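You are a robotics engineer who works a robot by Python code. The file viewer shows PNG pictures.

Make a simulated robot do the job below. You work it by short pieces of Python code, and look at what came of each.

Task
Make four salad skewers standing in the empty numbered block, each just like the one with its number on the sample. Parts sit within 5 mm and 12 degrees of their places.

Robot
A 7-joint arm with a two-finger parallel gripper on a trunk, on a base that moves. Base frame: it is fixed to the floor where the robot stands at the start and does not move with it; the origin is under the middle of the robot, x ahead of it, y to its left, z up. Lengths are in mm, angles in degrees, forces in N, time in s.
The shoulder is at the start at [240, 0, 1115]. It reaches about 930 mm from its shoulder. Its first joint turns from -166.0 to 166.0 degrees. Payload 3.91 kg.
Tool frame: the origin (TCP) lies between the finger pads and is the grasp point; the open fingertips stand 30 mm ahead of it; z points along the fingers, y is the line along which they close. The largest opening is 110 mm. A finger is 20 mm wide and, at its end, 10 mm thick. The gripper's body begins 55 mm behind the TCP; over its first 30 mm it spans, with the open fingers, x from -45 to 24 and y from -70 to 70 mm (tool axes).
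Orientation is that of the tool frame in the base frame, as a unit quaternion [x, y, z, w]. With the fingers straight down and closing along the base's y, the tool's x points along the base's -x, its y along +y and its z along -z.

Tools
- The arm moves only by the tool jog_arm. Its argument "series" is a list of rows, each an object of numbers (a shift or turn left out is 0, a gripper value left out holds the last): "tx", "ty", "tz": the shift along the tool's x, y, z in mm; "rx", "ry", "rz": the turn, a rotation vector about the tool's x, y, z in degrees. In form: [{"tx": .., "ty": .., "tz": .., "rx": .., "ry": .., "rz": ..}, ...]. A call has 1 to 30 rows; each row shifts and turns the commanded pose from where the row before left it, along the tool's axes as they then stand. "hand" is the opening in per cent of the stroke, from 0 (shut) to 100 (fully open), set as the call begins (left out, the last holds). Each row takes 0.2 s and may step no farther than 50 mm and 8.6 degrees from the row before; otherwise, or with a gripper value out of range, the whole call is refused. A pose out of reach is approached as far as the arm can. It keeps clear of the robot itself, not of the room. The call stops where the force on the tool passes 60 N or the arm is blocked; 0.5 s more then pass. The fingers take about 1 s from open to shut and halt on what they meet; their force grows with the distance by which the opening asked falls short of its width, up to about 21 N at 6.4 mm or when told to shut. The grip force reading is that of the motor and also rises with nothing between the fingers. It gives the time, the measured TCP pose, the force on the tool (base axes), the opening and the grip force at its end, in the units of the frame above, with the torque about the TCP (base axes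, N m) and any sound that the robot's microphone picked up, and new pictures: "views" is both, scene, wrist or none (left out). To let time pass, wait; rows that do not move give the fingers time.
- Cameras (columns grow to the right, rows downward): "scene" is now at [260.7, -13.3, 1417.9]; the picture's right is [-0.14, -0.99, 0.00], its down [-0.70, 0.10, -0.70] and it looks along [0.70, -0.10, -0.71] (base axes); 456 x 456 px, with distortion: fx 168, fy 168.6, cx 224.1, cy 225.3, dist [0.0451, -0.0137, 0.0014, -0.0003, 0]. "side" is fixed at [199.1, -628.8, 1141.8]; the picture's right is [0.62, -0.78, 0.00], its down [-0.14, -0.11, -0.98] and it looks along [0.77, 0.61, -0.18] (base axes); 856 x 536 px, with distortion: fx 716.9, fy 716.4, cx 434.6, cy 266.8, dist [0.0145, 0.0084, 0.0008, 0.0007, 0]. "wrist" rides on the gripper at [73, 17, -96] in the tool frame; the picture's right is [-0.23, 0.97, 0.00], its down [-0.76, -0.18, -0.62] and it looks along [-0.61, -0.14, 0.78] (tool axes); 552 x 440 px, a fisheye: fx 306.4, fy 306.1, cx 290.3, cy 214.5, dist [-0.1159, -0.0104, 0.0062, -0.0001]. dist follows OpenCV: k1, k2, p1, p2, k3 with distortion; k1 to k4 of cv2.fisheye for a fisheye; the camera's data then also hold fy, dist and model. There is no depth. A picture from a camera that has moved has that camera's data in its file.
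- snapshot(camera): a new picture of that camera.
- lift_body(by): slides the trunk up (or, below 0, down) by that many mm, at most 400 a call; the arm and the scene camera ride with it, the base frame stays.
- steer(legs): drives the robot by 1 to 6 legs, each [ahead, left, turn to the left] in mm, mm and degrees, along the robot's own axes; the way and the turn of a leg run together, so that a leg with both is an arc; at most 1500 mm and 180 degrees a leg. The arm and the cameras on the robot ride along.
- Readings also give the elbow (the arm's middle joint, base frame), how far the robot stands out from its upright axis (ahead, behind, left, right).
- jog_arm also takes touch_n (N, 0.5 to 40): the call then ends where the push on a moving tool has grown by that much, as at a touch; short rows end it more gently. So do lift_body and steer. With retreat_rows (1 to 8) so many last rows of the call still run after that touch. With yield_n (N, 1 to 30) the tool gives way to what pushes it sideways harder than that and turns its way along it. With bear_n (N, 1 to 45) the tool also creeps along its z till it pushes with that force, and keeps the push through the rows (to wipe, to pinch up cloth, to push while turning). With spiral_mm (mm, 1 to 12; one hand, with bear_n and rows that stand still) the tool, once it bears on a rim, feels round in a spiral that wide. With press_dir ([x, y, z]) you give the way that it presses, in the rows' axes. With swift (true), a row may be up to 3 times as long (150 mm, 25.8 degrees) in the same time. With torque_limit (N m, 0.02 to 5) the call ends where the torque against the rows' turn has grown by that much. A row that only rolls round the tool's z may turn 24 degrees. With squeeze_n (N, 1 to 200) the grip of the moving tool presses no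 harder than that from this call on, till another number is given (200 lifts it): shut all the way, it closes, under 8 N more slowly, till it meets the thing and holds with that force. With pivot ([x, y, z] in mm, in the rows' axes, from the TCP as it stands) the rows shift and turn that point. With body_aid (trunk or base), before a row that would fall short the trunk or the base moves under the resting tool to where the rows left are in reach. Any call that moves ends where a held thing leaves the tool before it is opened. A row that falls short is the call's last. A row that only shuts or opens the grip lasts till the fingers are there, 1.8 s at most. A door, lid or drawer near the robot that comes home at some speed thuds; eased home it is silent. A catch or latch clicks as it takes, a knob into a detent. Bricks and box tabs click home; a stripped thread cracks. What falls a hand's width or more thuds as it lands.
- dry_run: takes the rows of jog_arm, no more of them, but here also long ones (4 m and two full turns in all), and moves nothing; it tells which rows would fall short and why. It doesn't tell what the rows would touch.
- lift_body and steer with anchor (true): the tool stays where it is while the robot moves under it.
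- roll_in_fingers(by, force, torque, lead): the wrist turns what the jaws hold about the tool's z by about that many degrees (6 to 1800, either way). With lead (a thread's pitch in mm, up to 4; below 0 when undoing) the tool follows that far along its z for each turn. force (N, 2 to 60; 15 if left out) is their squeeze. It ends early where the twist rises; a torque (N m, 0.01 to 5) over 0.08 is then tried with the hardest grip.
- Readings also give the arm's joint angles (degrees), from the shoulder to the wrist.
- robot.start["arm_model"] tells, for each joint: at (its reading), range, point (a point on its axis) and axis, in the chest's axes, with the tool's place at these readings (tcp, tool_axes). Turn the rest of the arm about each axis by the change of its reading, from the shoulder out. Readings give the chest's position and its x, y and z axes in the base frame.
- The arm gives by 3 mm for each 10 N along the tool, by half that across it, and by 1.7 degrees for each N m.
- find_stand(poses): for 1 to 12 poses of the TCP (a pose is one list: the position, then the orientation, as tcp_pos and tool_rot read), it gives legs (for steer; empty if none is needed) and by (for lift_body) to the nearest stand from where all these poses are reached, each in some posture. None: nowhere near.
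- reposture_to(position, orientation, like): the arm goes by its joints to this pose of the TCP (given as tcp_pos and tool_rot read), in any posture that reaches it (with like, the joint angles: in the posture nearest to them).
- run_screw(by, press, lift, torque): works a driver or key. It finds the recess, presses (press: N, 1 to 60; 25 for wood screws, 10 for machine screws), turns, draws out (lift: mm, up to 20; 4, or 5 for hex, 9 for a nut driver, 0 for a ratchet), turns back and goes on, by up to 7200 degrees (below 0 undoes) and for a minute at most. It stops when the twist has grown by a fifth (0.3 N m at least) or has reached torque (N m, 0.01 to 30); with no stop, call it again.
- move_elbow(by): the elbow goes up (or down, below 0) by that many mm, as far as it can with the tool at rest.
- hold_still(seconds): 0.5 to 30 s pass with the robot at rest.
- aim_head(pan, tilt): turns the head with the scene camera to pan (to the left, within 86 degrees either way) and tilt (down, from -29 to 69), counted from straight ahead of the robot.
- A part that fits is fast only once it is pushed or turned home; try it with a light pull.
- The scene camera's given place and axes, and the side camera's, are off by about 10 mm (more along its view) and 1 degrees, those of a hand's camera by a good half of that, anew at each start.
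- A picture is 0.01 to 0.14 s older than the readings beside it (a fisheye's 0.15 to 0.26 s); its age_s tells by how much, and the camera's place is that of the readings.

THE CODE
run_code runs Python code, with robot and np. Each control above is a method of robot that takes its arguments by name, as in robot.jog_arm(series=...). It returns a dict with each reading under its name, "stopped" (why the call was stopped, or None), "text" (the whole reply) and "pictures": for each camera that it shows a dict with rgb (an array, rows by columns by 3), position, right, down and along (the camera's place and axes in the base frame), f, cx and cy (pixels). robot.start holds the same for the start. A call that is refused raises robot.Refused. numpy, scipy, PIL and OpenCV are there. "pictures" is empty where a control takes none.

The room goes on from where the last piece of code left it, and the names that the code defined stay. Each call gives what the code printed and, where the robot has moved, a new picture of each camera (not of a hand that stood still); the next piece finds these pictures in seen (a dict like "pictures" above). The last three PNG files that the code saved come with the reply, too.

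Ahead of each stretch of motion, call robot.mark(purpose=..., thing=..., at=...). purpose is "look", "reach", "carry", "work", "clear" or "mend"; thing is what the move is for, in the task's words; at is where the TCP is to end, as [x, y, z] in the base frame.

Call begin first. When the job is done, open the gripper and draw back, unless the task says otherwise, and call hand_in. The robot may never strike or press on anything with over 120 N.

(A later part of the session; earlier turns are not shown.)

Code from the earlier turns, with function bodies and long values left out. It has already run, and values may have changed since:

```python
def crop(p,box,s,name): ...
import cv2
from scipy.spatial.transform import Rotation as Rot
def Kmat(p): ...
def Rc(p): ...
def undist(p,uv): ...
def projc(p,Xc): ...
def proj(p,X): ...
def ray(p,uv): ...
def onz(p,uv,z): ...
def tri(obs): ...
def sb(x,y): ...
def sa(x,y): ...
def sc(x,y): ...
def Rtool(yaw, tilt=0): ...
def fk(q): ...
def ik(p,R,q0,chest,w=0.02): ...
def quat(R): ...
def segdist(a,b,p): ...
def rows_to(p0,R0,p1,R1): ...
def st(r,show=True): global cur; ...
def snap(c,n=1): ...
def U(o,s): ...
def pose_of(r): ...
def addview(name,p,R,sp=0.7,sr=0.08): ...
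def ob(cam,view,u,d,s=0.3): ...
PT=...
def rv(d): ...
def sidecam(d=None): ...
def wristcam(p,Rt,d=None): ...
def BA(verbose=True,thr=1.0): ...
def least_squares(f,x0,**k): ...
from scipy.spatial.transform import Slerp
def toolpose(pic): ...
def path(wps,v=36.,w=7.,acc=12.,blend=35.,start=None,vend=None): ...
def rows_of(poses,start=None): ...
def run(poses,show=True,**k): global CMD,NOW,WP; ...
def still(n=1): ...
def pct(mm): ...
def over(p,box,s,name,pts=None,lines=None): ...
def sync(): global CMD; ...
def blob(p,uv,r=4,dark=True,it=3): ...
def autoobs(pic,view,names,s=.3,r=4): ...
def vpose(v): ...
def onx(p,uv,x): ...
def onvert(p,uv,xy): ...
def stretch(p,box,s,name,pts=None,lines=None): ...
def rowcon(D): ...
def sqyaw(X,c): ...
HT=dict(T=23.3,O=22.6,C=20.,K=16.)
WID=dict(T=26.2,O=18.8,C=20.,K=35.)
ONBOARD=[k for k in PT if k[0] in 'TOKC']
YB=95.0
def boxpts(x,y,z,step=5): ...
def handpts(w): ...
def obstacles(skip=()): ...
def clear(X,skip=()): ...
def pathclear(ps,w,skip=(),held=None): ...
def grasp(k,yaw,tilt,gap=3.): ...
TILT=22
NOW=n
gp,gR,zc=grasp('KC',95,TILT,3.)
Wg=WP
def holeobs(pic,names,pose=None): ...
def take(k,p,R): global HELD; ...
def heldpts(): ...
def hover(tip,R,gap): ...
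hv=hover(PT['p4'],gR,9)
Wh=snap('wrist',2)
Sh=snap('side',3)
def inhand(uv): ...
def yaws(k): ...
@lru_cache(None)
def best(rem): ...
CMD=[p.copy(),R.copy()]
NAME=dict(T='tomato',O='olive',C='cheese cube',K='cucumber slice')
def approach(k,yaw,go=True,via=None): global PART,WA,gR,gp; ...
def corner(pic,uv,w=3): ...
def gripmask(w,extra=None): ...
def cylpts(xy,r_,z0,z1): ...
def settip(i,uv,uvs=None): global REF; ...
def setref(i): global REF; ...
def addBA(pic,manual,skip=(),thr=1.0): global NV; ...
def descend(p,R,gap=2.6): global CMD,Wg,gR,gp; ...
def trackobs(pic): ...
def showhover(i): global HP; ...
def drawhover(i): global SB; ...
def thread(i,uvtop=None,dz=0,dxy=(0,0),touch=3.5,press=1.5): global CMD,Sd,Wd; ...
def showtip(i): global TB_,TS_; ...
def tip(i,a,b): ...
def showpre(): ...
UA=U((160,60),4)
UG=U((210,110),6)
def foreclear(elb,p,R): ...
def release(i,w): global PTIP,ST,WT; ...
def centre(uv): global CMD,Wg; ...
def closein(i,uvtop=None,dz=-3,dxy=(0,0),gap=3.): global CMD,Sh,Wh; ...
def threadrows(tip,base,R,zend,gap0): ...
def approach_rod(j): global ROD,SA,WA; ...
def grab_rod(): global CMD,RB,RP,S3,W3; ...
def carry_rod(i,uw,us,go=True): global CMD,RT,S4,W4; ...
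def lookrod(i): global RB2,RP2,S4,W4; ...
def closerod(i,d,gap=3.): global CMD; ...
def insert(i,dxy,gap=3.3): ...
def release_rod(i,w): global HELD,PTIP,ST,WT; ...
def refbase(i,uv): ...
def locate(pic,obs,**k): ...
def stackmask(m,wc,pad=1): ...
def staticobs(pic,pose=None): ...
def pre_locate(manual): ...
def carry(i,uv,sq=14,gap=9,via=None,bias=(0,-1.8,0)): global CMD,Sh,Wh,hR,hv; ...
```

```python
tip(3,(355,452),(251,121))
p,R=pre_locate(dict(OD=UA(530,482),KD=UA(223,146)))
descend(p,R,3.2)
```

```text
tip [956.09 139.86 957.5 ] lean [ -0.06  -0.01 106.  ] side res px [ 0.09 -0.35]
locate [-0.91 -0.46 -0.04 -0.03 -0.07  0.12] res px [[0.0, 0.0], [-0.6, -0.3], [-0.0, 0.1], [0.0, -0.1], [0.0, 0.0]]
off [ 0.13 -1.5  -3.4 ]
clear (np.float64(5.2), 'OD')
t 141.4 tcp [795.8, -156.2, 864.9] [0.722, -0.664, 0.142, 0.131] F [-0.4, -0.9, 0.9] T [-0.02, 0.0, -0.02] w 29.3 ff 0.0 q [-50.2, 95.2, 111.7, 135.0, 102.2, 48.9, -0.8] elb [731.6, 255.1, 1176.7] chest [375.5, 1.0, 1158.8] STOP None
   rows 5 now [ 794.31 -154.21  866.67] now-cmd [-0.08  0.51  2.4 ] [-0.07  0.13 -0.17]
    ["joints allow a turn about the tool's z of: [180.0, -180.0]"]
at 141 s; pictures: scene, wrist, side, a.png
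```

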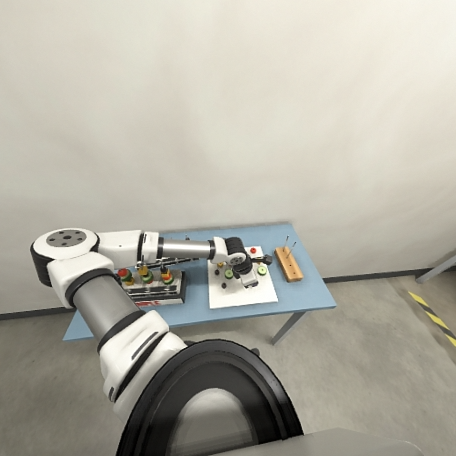

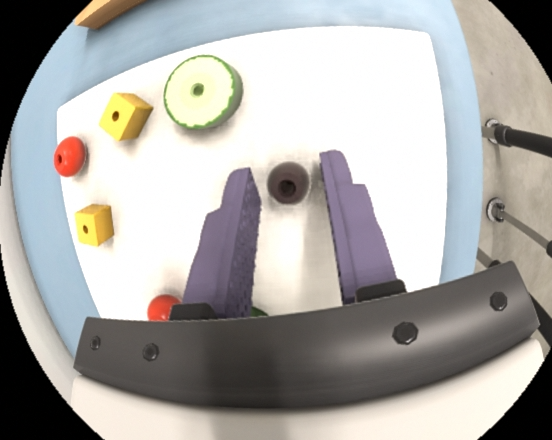

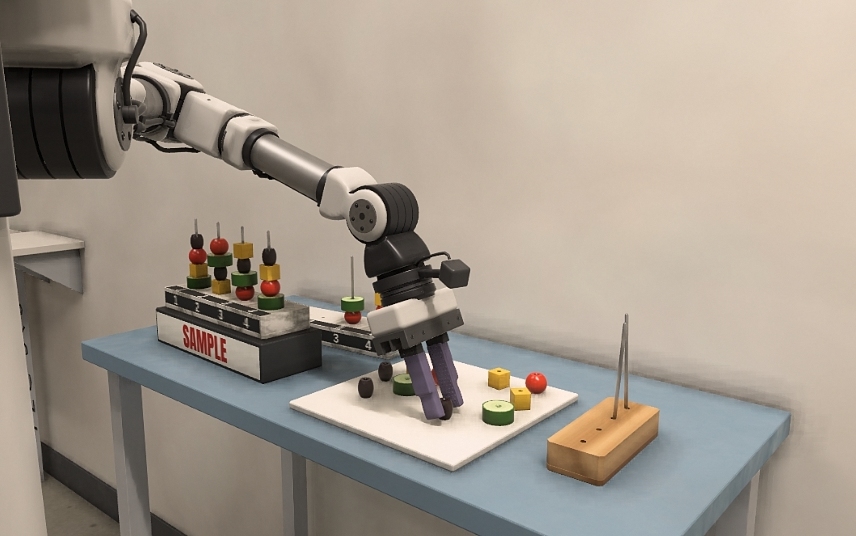

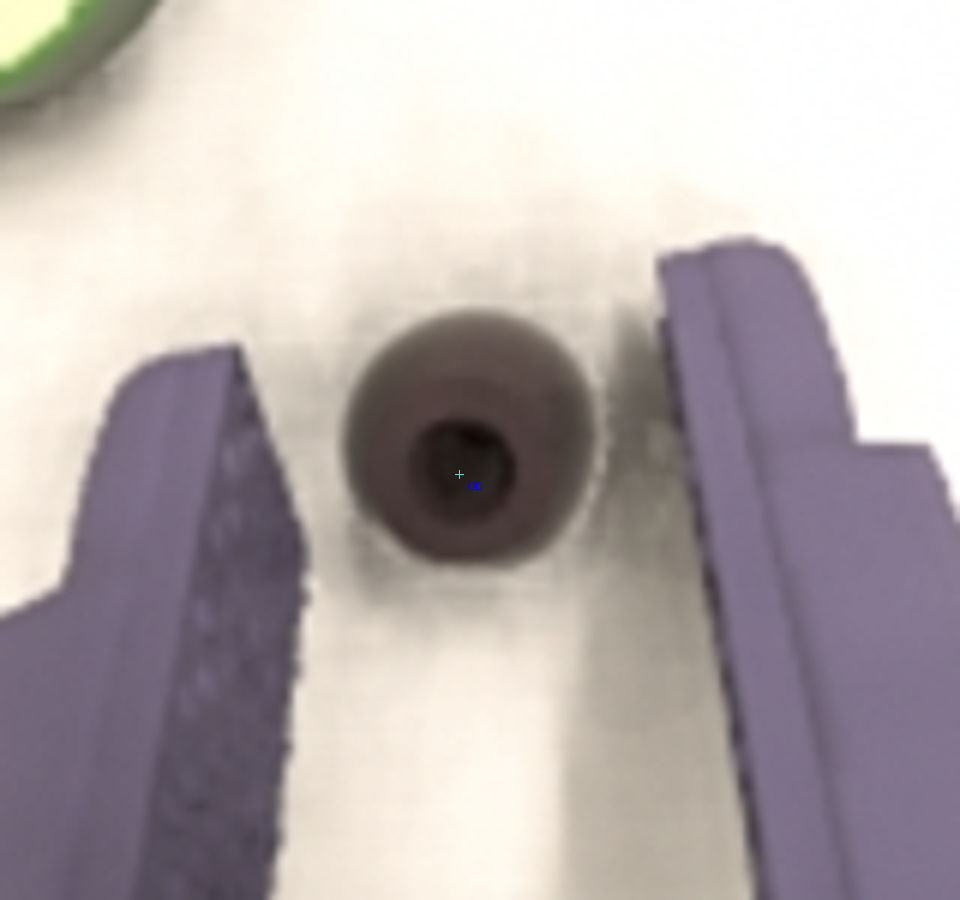

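```python
def ready(uv,zmax=27.,ymax=1.6):
    global CMD,Wg
    k,yaw=PART
    o=[x for x in staticobs(Wg) if x[0] is not PT[k]]+[(PT[k],np.array(uv),.3)]
    p,R=locate(Wg,o,sp=1.6); c=R.T@(PT[k]-[0,0,HT[k[0]]/2]-p); print('centre in tool',c)
    if c[2]<=zmax and abs(c[1])<=ymax: return uv
    CMD=[p.copy(),R.copy()]; q=p+R[:,1]*c[1]; q[2]=min(q[2],gp[2])
    robot.mark(purpose='reach',thing=NAME[k[0]],at=list(q))
    run([(q,R)]*2); W0=Wg; Wg=snap('wrist',2)
    g0=cv2.cvtColor(W0['rgb'],cv2.COLOR_RGB2GRAY); g1=cv2.cvtColor(Wg['rgb'],cv2.COLOR_RGB2GRAY)
    c1,_,_=cv2.calcOpticalFlowPyrLK(g0,g1,np.array([uv],np.float32),None,winSize=(31,31),maxLevel=1)
    print('moved px',c1[0]-uv); return c1[0].astype(float)
carry(3,ready(UG(462,471)),bias=(-1,-1.2,0))
```

```text
locate [ 0.12 -0.56 -0.83 -0.02 -0.1   0.19] res px [[-0.0, -0.1], [-0.6, -0.3], [0.0, 0.3], [-0.2, 0.3], [0.1, -0.1]]
centre in tool [-0.68  0.02 26.74]
locate [ 0.12 -0.56 -0.83 -0.02 -0.1   0.19] res px [[-0.0, -0.1], [-0.6, -0.3], [0.0, 0.3], [-0.2, 0.3], [0.1, -0.1]]
grasp off [ 0.04 -0.05  1.57]
top in tool [ 3.57  0.03 16.27] axis [ 0.38  0.   -0.93]
15 clear [(24, 'KD'), (24, 'KD'), (33, 'KD'), (42, 'KD'), (57, 'KB'), (58, 'TC'), (66, 'TC'), (66, 'rod4'), (66, 'rod4'), (49, 'rod4'), (25, 'rod4'), (22, 'rod4'), (22, 'rod3'), (15, 'rod3'), (9, 'rod3')] every row is in reach
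t 145.6 tcp [955.0, 147.3, 1003.4] [0.723, -0.663, 0.142, 0.131] F [0.2, 0.7, 0.1] T [0.01, 0.0, -0.02] w 18.2 ff 12.3 q [-74.3, 97.0, 91.2, 97.8, 63.3, 77.9, 64.3] elb [602.2, 336.1, 1201.5] chest [375.6, 0.9, 1158.8] STOP None
   rows 16 now [ 954.92  150.02 1003.14] now-cmd [ 0.65  2.03 -0.21] [-0.12  0.14 -0.07]
    ["joints allow a turn about the tool's z of: [110.0, -250.0]"]
locate [-1.15 -0.54  0.14 -0.04  0.07 -0.05] res px [[0.0, -0.0]]
tracked 23 of 31 med 0.4 tip-bot by holes [ 1.65 -0.18 -9.46] by tracking [  1.75  -1.06 -13.47] rot [-0.1   0.04 -0.14]
at 146 s; pictures: scene, wrist, side, a.png, b.png
```

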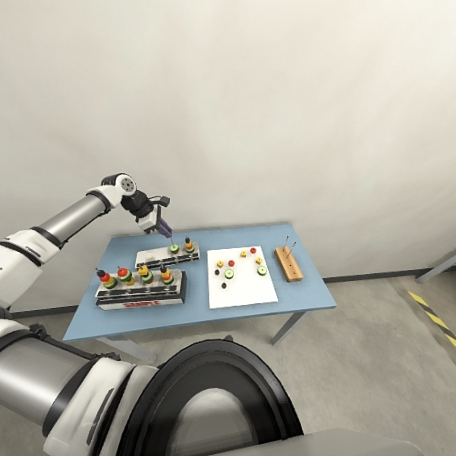

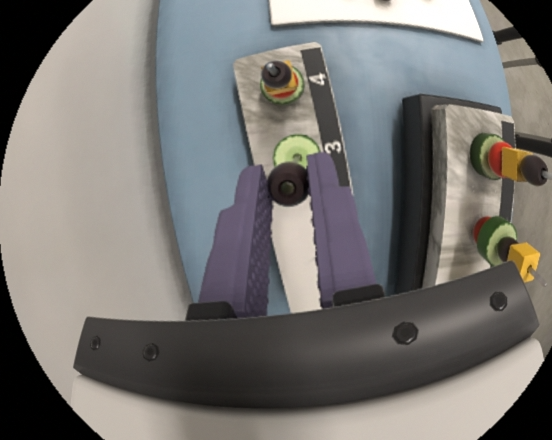

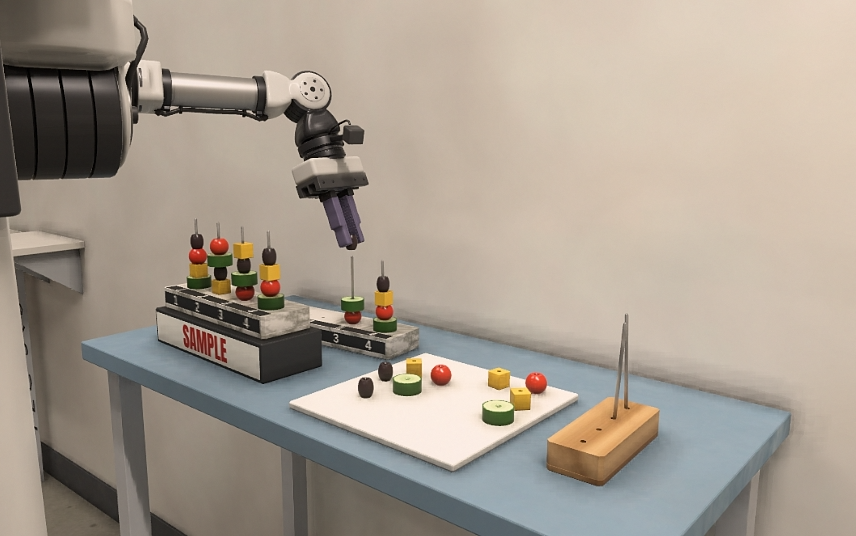

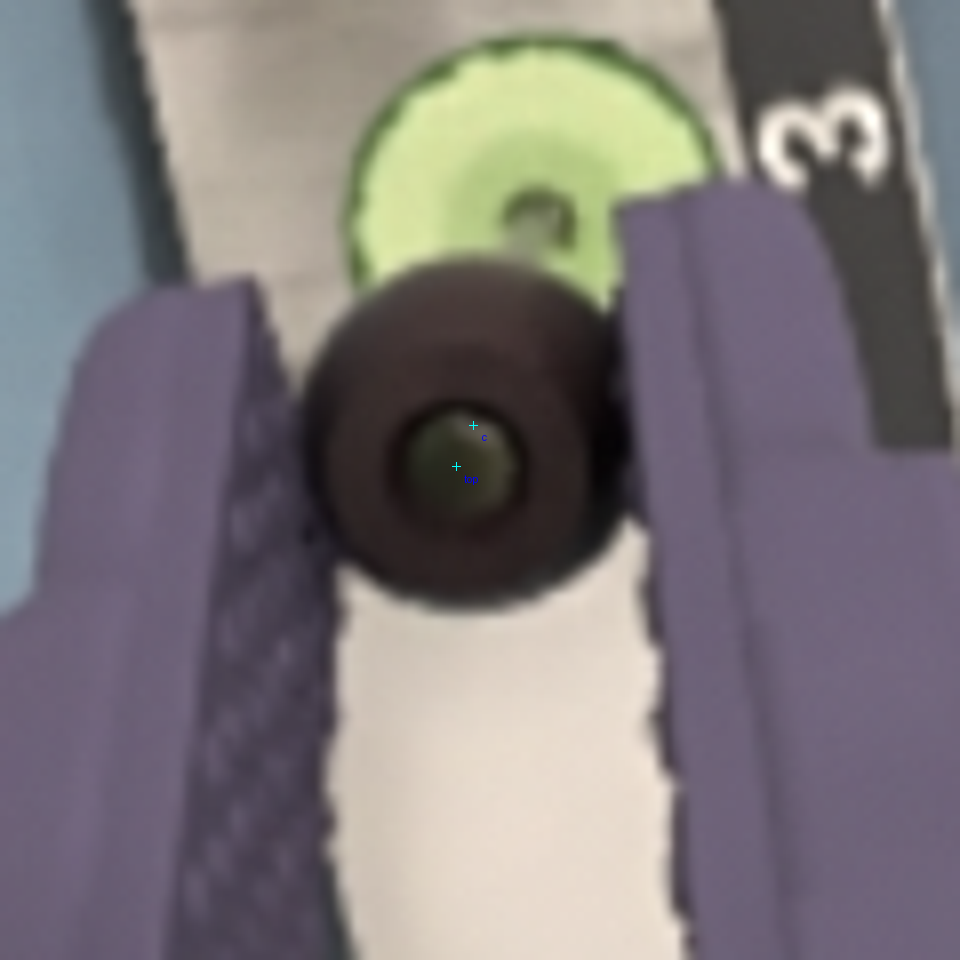

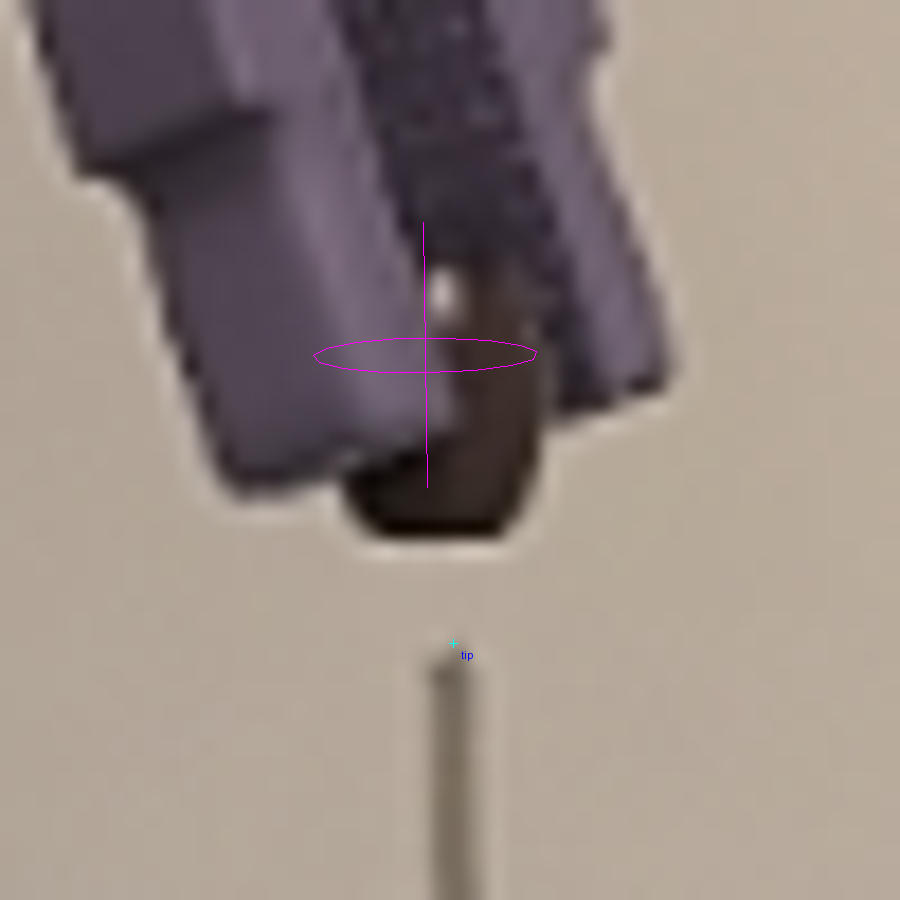

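```python
thread(3,(459,470),dz=-3.3,dxy=(.3,-.5))
```

```text
top in tool [ 3.41  0.1  16.2 ] was [ 3.57  0.01 16.27]
tip-bot [ 1.56 -0.73 -9.67]
17 (np.float64(38.1), 'on4')
t 150.3 tcp [957.6, 146.7, 927.6] [0.722, -0.664, 0.142, 0.131] F [-0.3, -0.4, 1.5] T [-0.03, 0.03, 0.0] w 18.2 ff 12.6 q [-73.5, 91.3, 97.4, 97.5, 69.3, 72.6, 65.7] elb [610.0, 337.6, 1163.3] chest [375.4, 0.9, 1158.8] STOP None
   rows 17 now [955.91 148.85 926.34] now-cmd [ 0.69 -0.69  0.7 ] [-0.15  0.05 -0.09]
    ["joints allow a turn about the tool's z of: [110.0, -260.0]"]
bottom z by reading 890.0220894664127 stack top 890.8
at 150 s; pictures: scene, wrist, side, a.png, b.png
```

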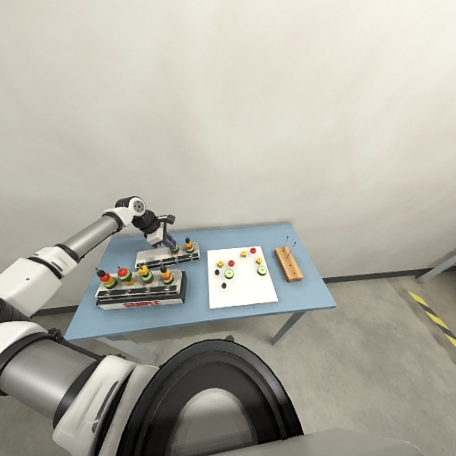

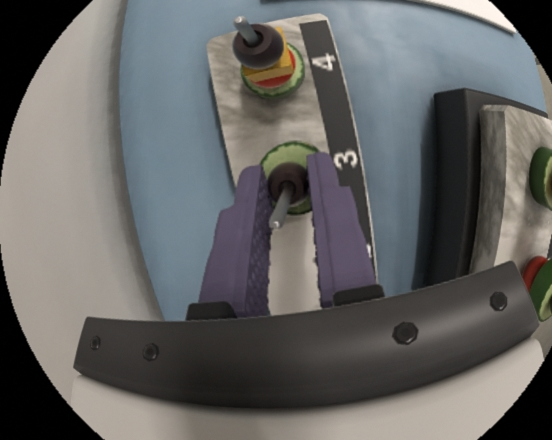

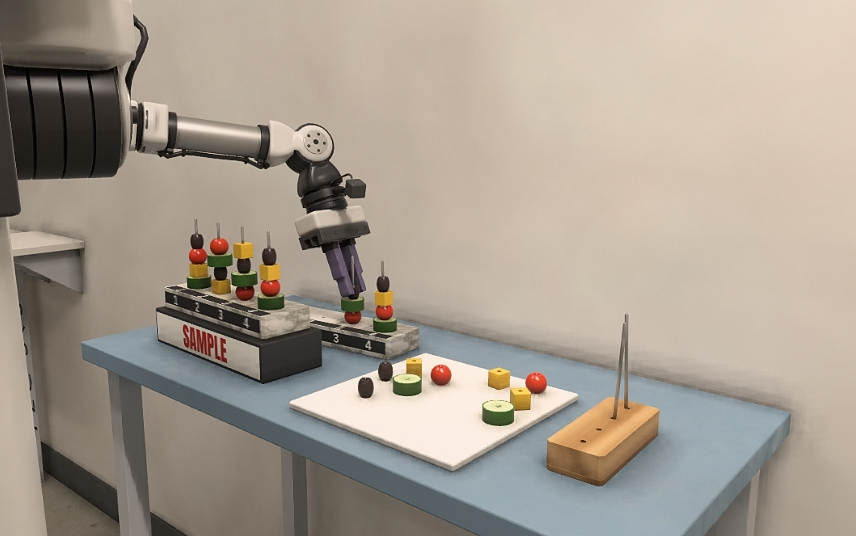

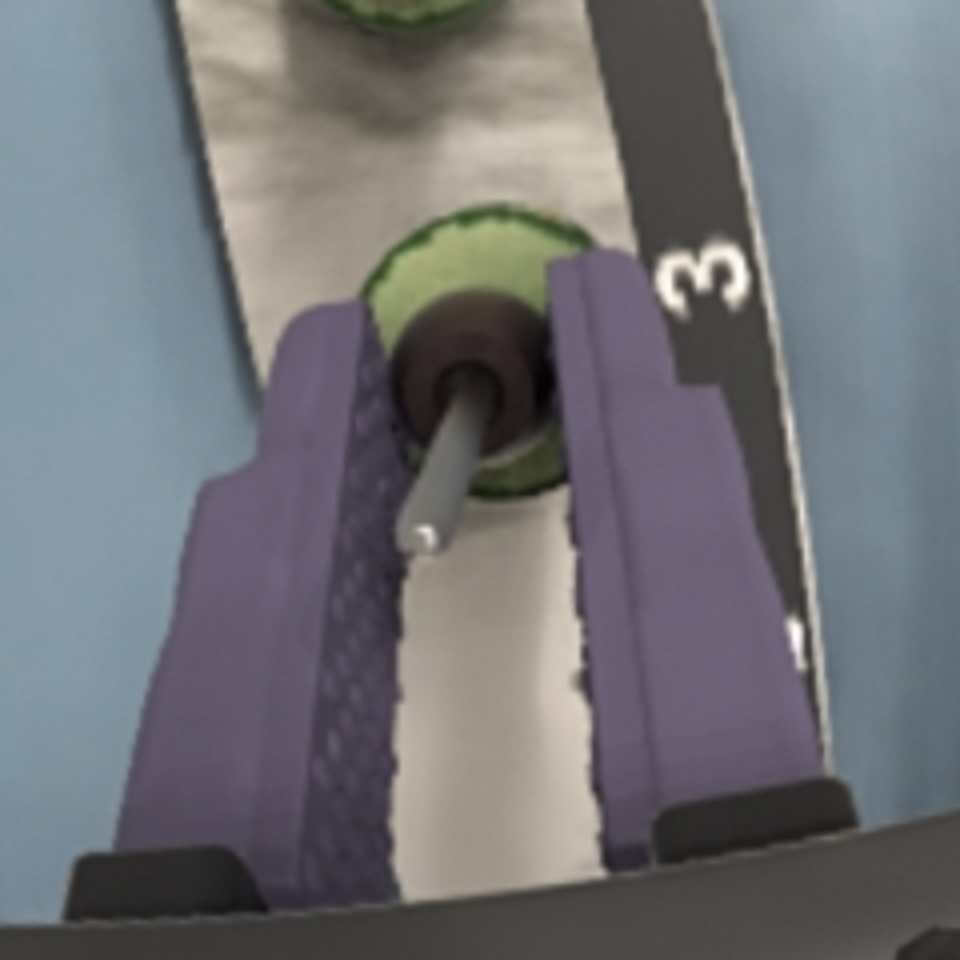

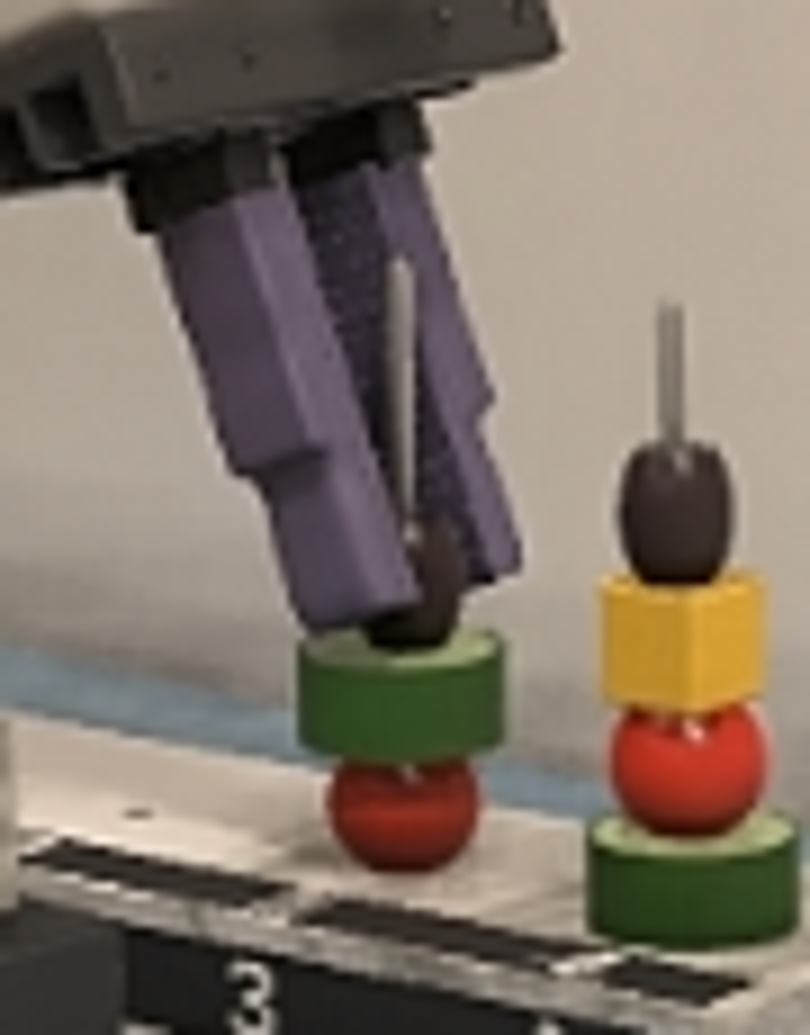

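```python
def gclear(k,yw):
    p_,R_,_=grasp(k,yw,TILT); return min(clear(handpts(WID[k[0]]+10)@R_.T+p_+[0,0,dz],(k,'board')) for dz in (0,8,16))
print(gclear('CB',131.2),gclear('CB',41.2))
release(3,29)
approach('CB',131.2); showpre(); print('forearm',foreclear(cur['elbow'],*NOW))
```

```text
(np.float64(10.0), 'OB') (np.float64(3.6), 'OB')
t 152.3 tcp [956.4, 145.6, 999.8] [0.723, -0.664, 0.141, 0.13] F [-0.4, 0.0, 0.2] T [0.0, 0.0, -0.05] w 29.1 ff 0.0 q [-74.2, 96.5, 91.2, 98.1, 63.9, 77.7, 63.9] elb [605.5, 335.0, 1197.2] chest [375.4, 0.9, 1158.8] STOP None
   rows 6 now [ 956.27  146.9  1000.77] now-cmd [ 1.04 -2.64 -0.79] [-0.08  0.12 -0.06]
    ["joints allow a turn about the tool's z of: [110.0, -250.0]"]
locate [-0.82  1.06 -3.    0.1   0.07 -0.1 ] res px [[0.0, -0.0], [-0.0, -0.0], [0.1, 0.2]]
ref-cmd [ 0.22 -1.59 -3.79]
12 clear [(16, 'rod3'), (23, 'rod3'), (18, 'rod4'), (15, 'rod4'), (32, 'rod4'), (40, 'rod4'), (41, 'rod4'), (36, 'rod4'), (44, 'rod4'), (35, 'CB'), (19, 'CB'), (13, 'CB')] every row is in reach
t 155.2 tcp [877.0, -40.9, 894.8] [0.894, -0.405, 0.175, 0.077] F [0.3, -0.2, -0.6] T [0.01, -0.01, 0.01] w 30.0 ff 0.1 q [-63.8, 102.9, 109.4, 131.7, 102.3, 46.4, -22.7] elb [659.0, 302.8, 1226.6] chest [374.8, -0.0, 1157.6] STOP None
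   rows 12 now [877.25 -41.07 893.94] now-cmd [ 2.66 -1.54 -0.79] [ 0.18 -0.14  0.05]
    ["joints allow a turn about the tool's z of: [200.0, -160.0]"]
forearm 122.51075214457187
at 155 s; pictures: scene, wrist, side, b.png, c.png, a.png
```

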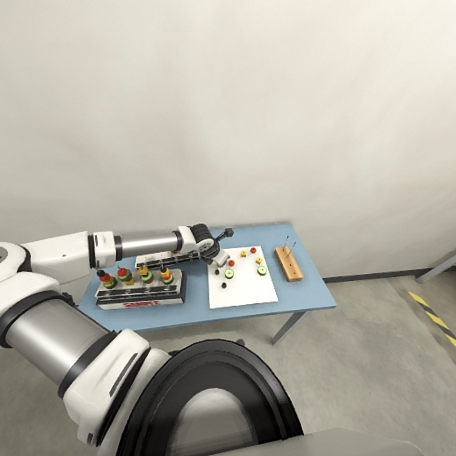

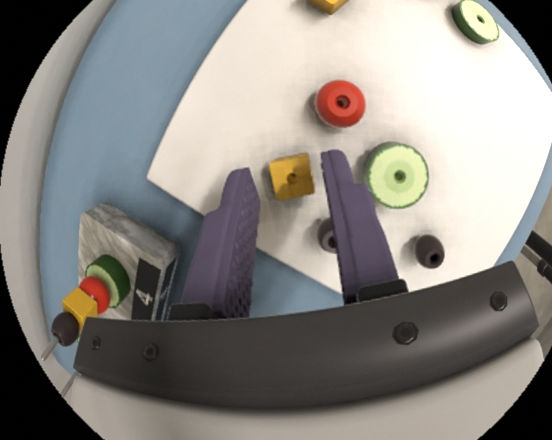

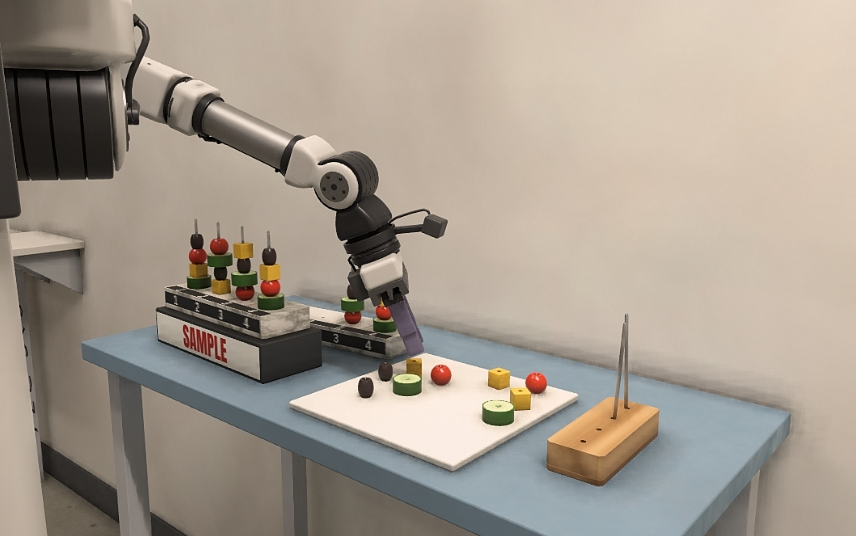

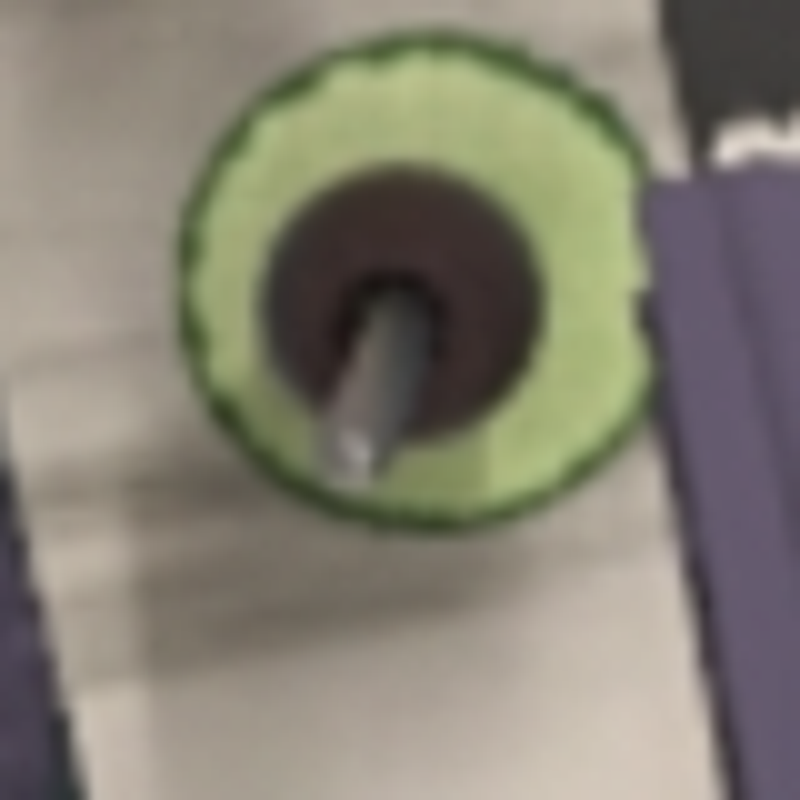

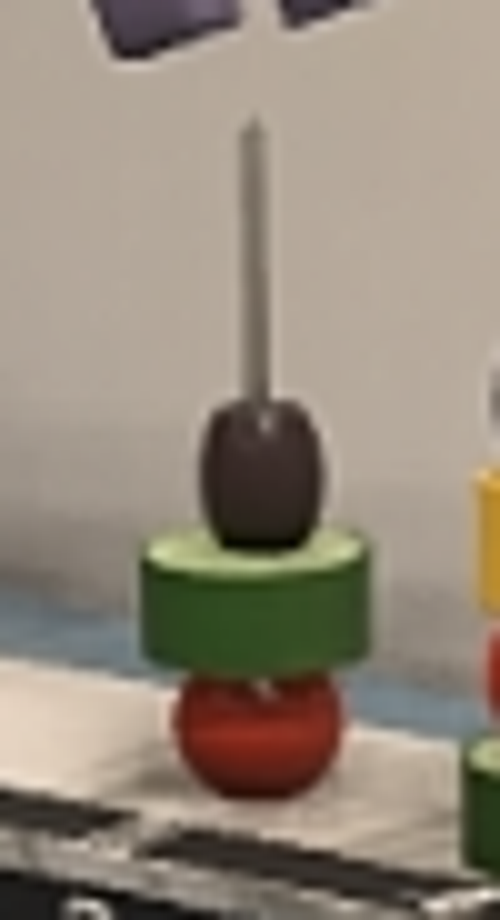

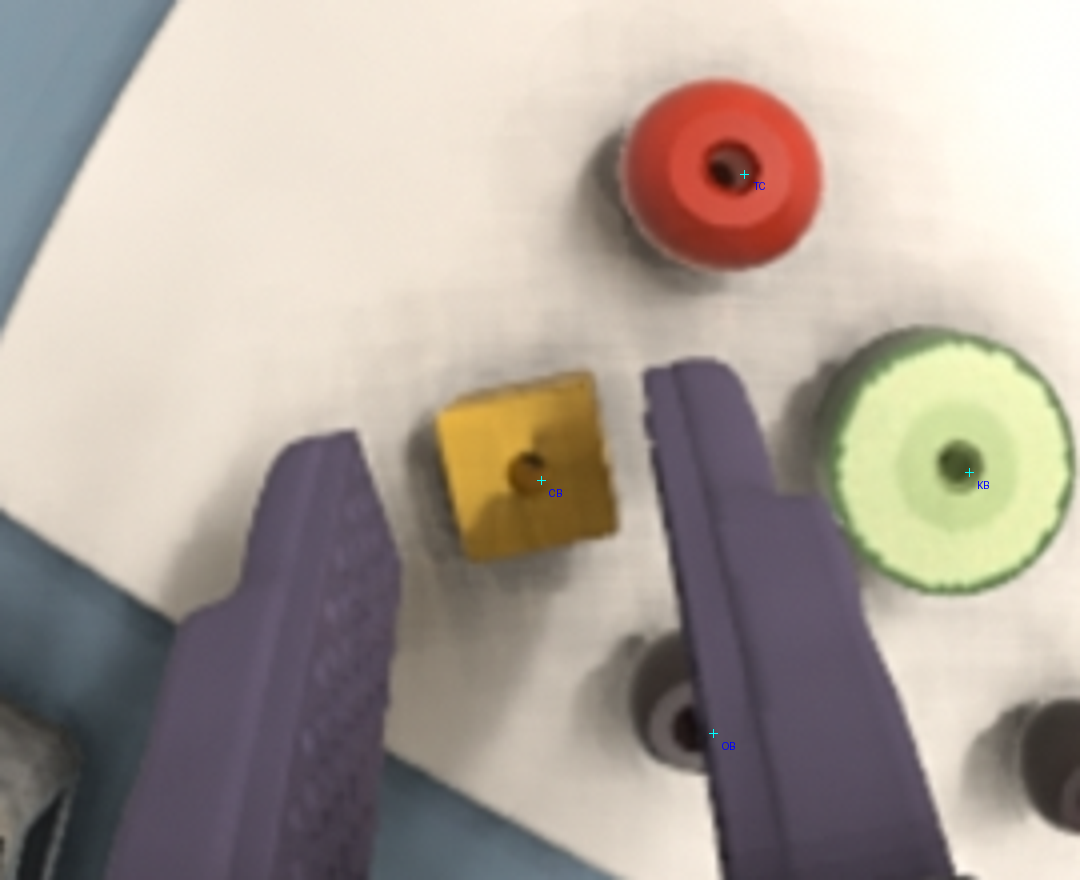

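```python
tip(3,(353,456),(253,119))
p,R=pre_locate(dict(CB=UA(528,473),TC=UA(733,167),KB=UA(960,466)))
X=onz(wristcam(p,R),[UA(*c) for c in [(435,415),(594,388),(620,533),(469,563)]],PT['CB'][2]); print('CB',sqyaw(X,X.mean(0)))
descend(p,R,3.0)
```

```text
tip [956.41 139.75 957.5 ] lean [  0.26  -0.12 106.  ] side res px [ 0.09 -0.17]
locate [-1.66  0.07 -0.37 -0.07  0.16  0.01] res px [[0.4, 0.2], [-0.2, -0.5], [-0.1, -0.2], [0.2, 0.3], [-0.1, -0.1], [-0.1, -0.0]]
off [ 1.   -1.48 -1.16]
CB (np.float64(40.83568869725696), array([19.92, 19.5 , 19.26, 19.66]))
clear (np.float64(0.9), 'CB')
t 156.7 tcp [874.6, -41.0, 866.0] [0.894, -0.405, 0.175, 0.077] F [0.0, -0.9, 0.0] T [0.01, -0.03, 0.0] w 30.0 ff 0.0 q [-63.1, 99.9, 113.1, 130.8, 107.5, 45.6, -24.1] elb [663.0, 304.7, 1207.1] chest [374.8, -0.1, 1157.6] STOP None
   rows 5 now [873.54 -38.97 866.08] now-cmd [-1.05  0.56  1.35] [ 0.23 -0.04  0.08]
    ["joints allow a turn about the tool's z of: [210.0, -190.0]"]
at 157 s; pictures: scene, wrist, side, a.png
```

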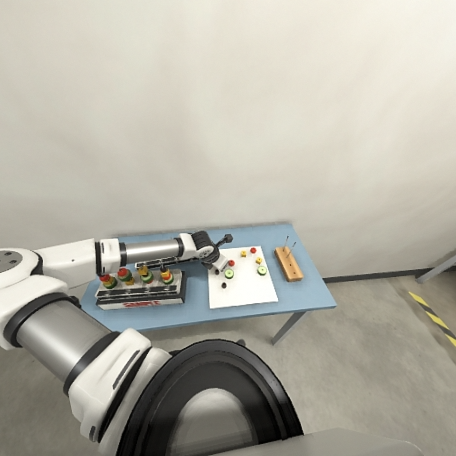

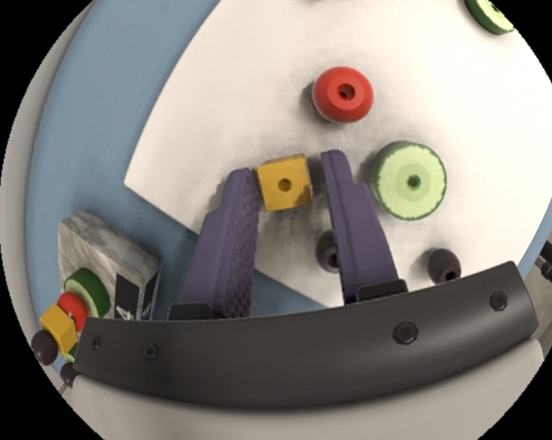

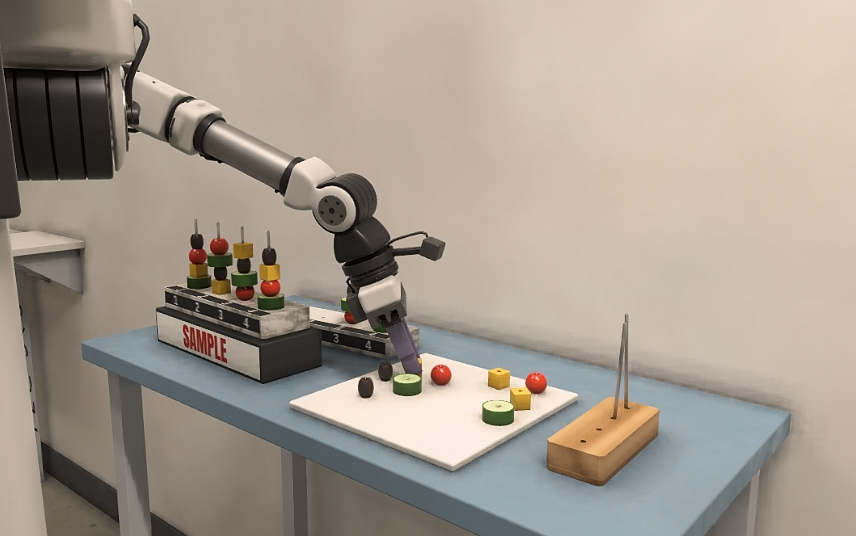

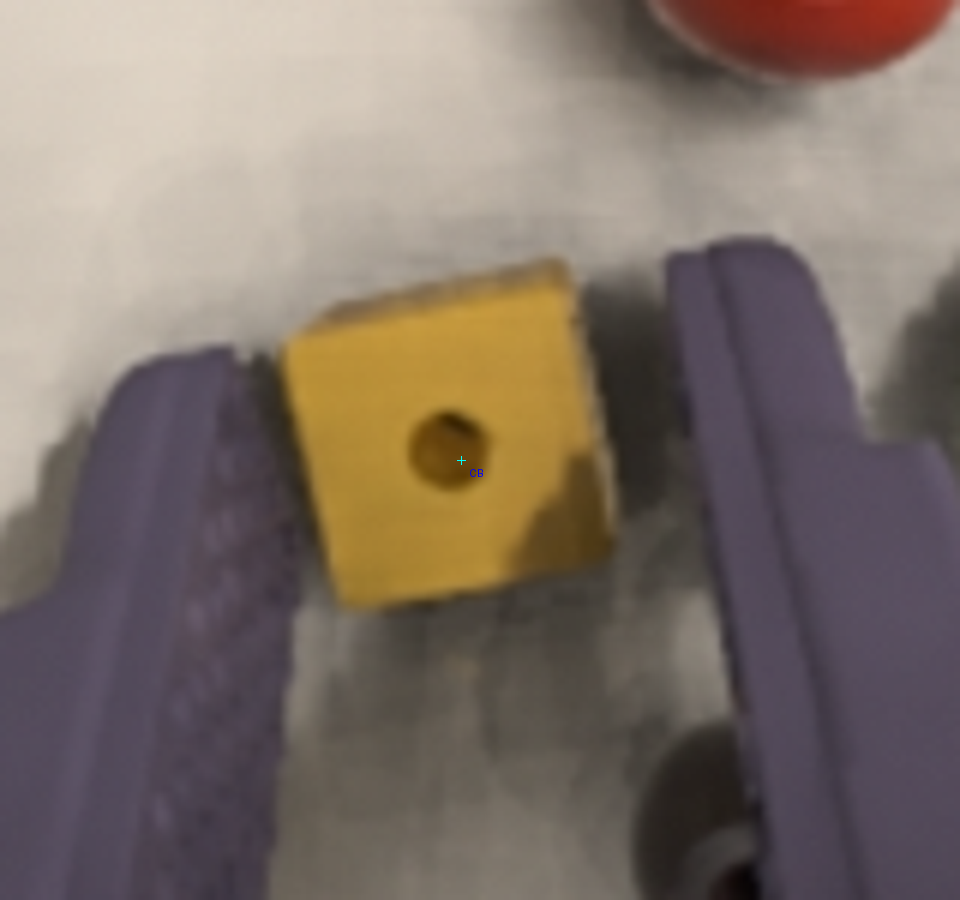

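```python
carry(3,UG(449,451),bias=(0,-1.6,0),via=[(np.array([890,-28,985.]),Rtool(115,TILT)),(np.array([940,55,1018.]),Rtool(YB,TILT))])
```

```text
locate [ 0.08 -0.78  0.03 -0.12  0.1  -0.19] res px [[0.1, 0.1], [-0.3, -0.5], [-0.0, -0.1], [0.1, 0.1]]
grasp off [-0.97 -0.22  1.39]
top in tool [ 3.71 -0.89 18.68] axis [ 0.37 -0.   -0.93]
13 clear [(10, 'OB'), (13, 'TC'), (17, 'OB'), (25, 'OB'), (48, 'OB'), (56, 'rod4'), (65, 'rod4'), (45, 'rod4'), (24, 'rod4'), (22, 'rod4'), (22, 'rod3'), (15, 'rod3'), (9, 'rod3')] every row is in reach
t 160.3 tcp [956.9, 148.0, 1003.5] [0.723, -0.663, 0.143, 0.13] F [0.0, -0.9, 0.3] T [0.03, -0.02, -0.04] w 19.3 ff 11.9 q [-74.2, 97.6, 91.7, 97.6, 62.7, 77.3, 64.8] elb [606.6, 332.7, 1204.3] chest [374.9, -0.1, 1157.6] STOP None
   rows 14 now [ 955.65  151.39 1001.82] now-cmd [ 0.15  2.8  -1.11] [-0.19  0.06  0.  ]
    ["joints allow a turn about the tool's z of: [110.0, -250.0]"]
locate [ 0.44 -0.58  0.16 -0.04 -0.03  0.02] res px [[-0.0, -0.0]]
tracked 28 of 37 med 0.51 tip-bot by holes [-0.58 -0.47 -8.59] by tracking [  0.06  -0.84 -10.39] rot [-0.23 -0.36  0.05]
at 160 s; pictures: scene, wrist, side, a.png, b.png
```

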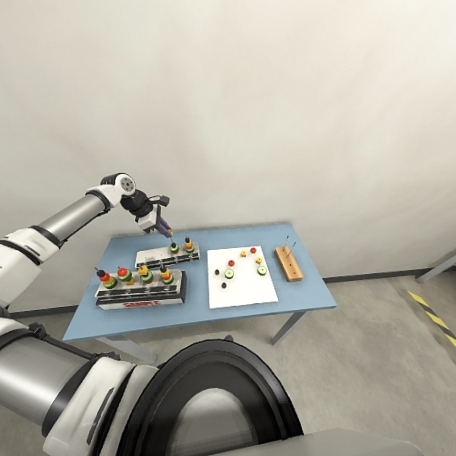

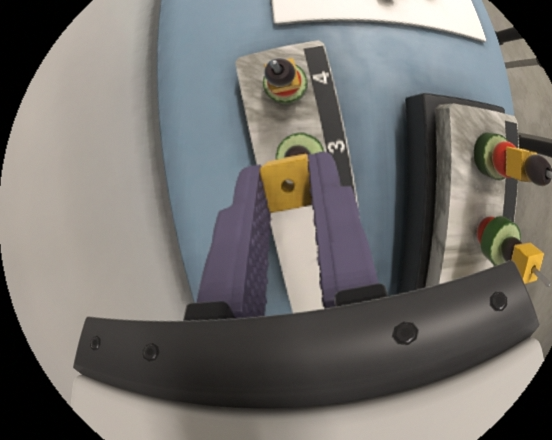

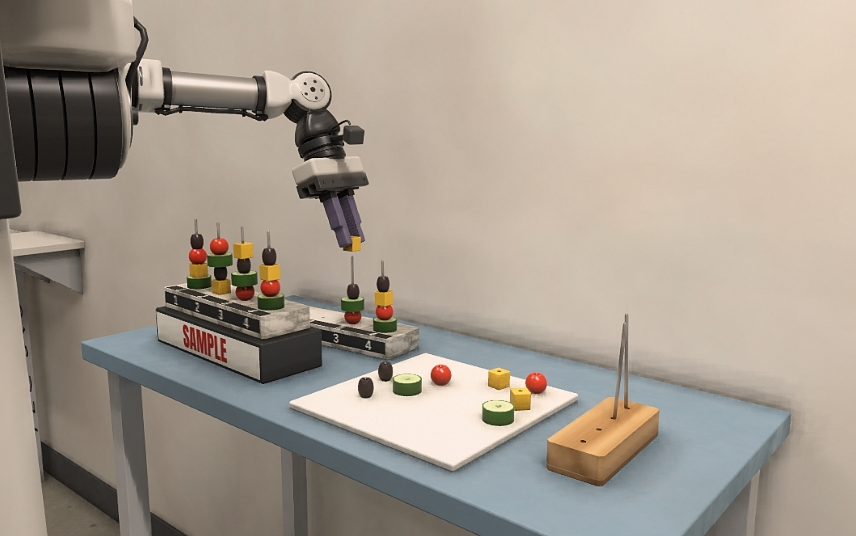

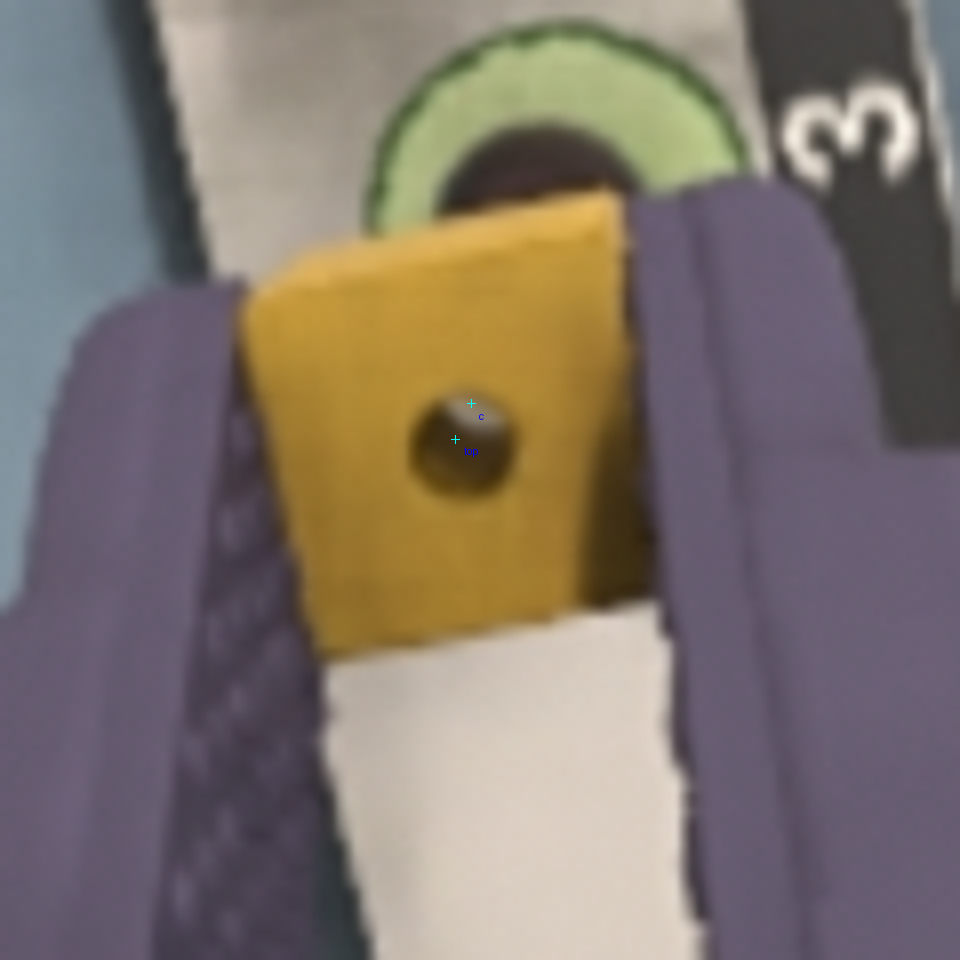

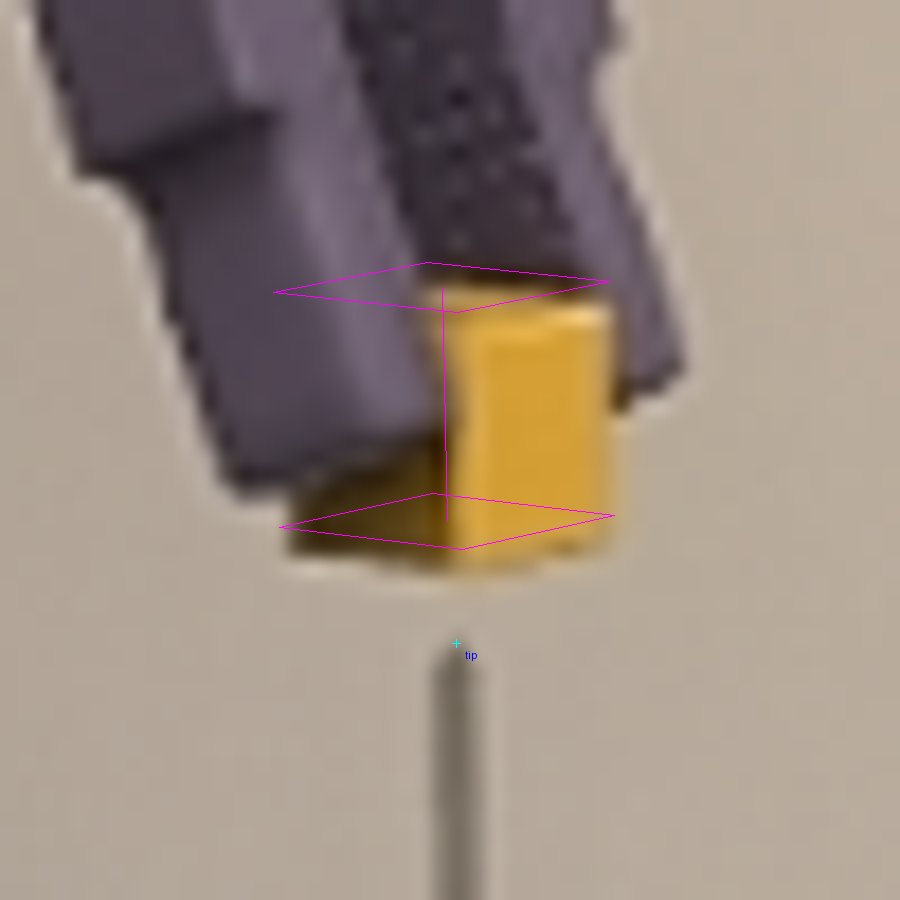

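```python
thread(3,(464,446),dz=-2.3,dxy=(.4,-.6))
```

```text
top in tool [ 3.31  0.34 18.52] was [ 3.71 -0.01 18.68]
tip-bot [ 0.04 -0.63 -7.59]
13 (np.float64(40.8), 'on4')
t 163.9 tcp [956.9, 146.9, 949.9] [0.724, -0.663, 0.143, 0.129] F [-1.0, 0.3, 0.1] T [0.0, 0.0, 0.01] w 19.3 ff 12.3 q [-73.9, 93.7, 96.0, 98.0, 66.9, 73.5, 65.4] elb [610.2, 338.3, 1179.5] chest [374.9, -0.0, 1157.6] STOP None
   rows 13 now [954.65 148.33 950.05] now-cmd [-0.99 -1.85  2.23] [-0.17 -0.03 -0.03]
    ["joints allow a turn about the tool's z of: [110.0, -260.0]"]
bottom z by reading 914.1561024127534 stack top 913.4
at 164 s; pictures: scene, wrist, side, a.png, b.png
```

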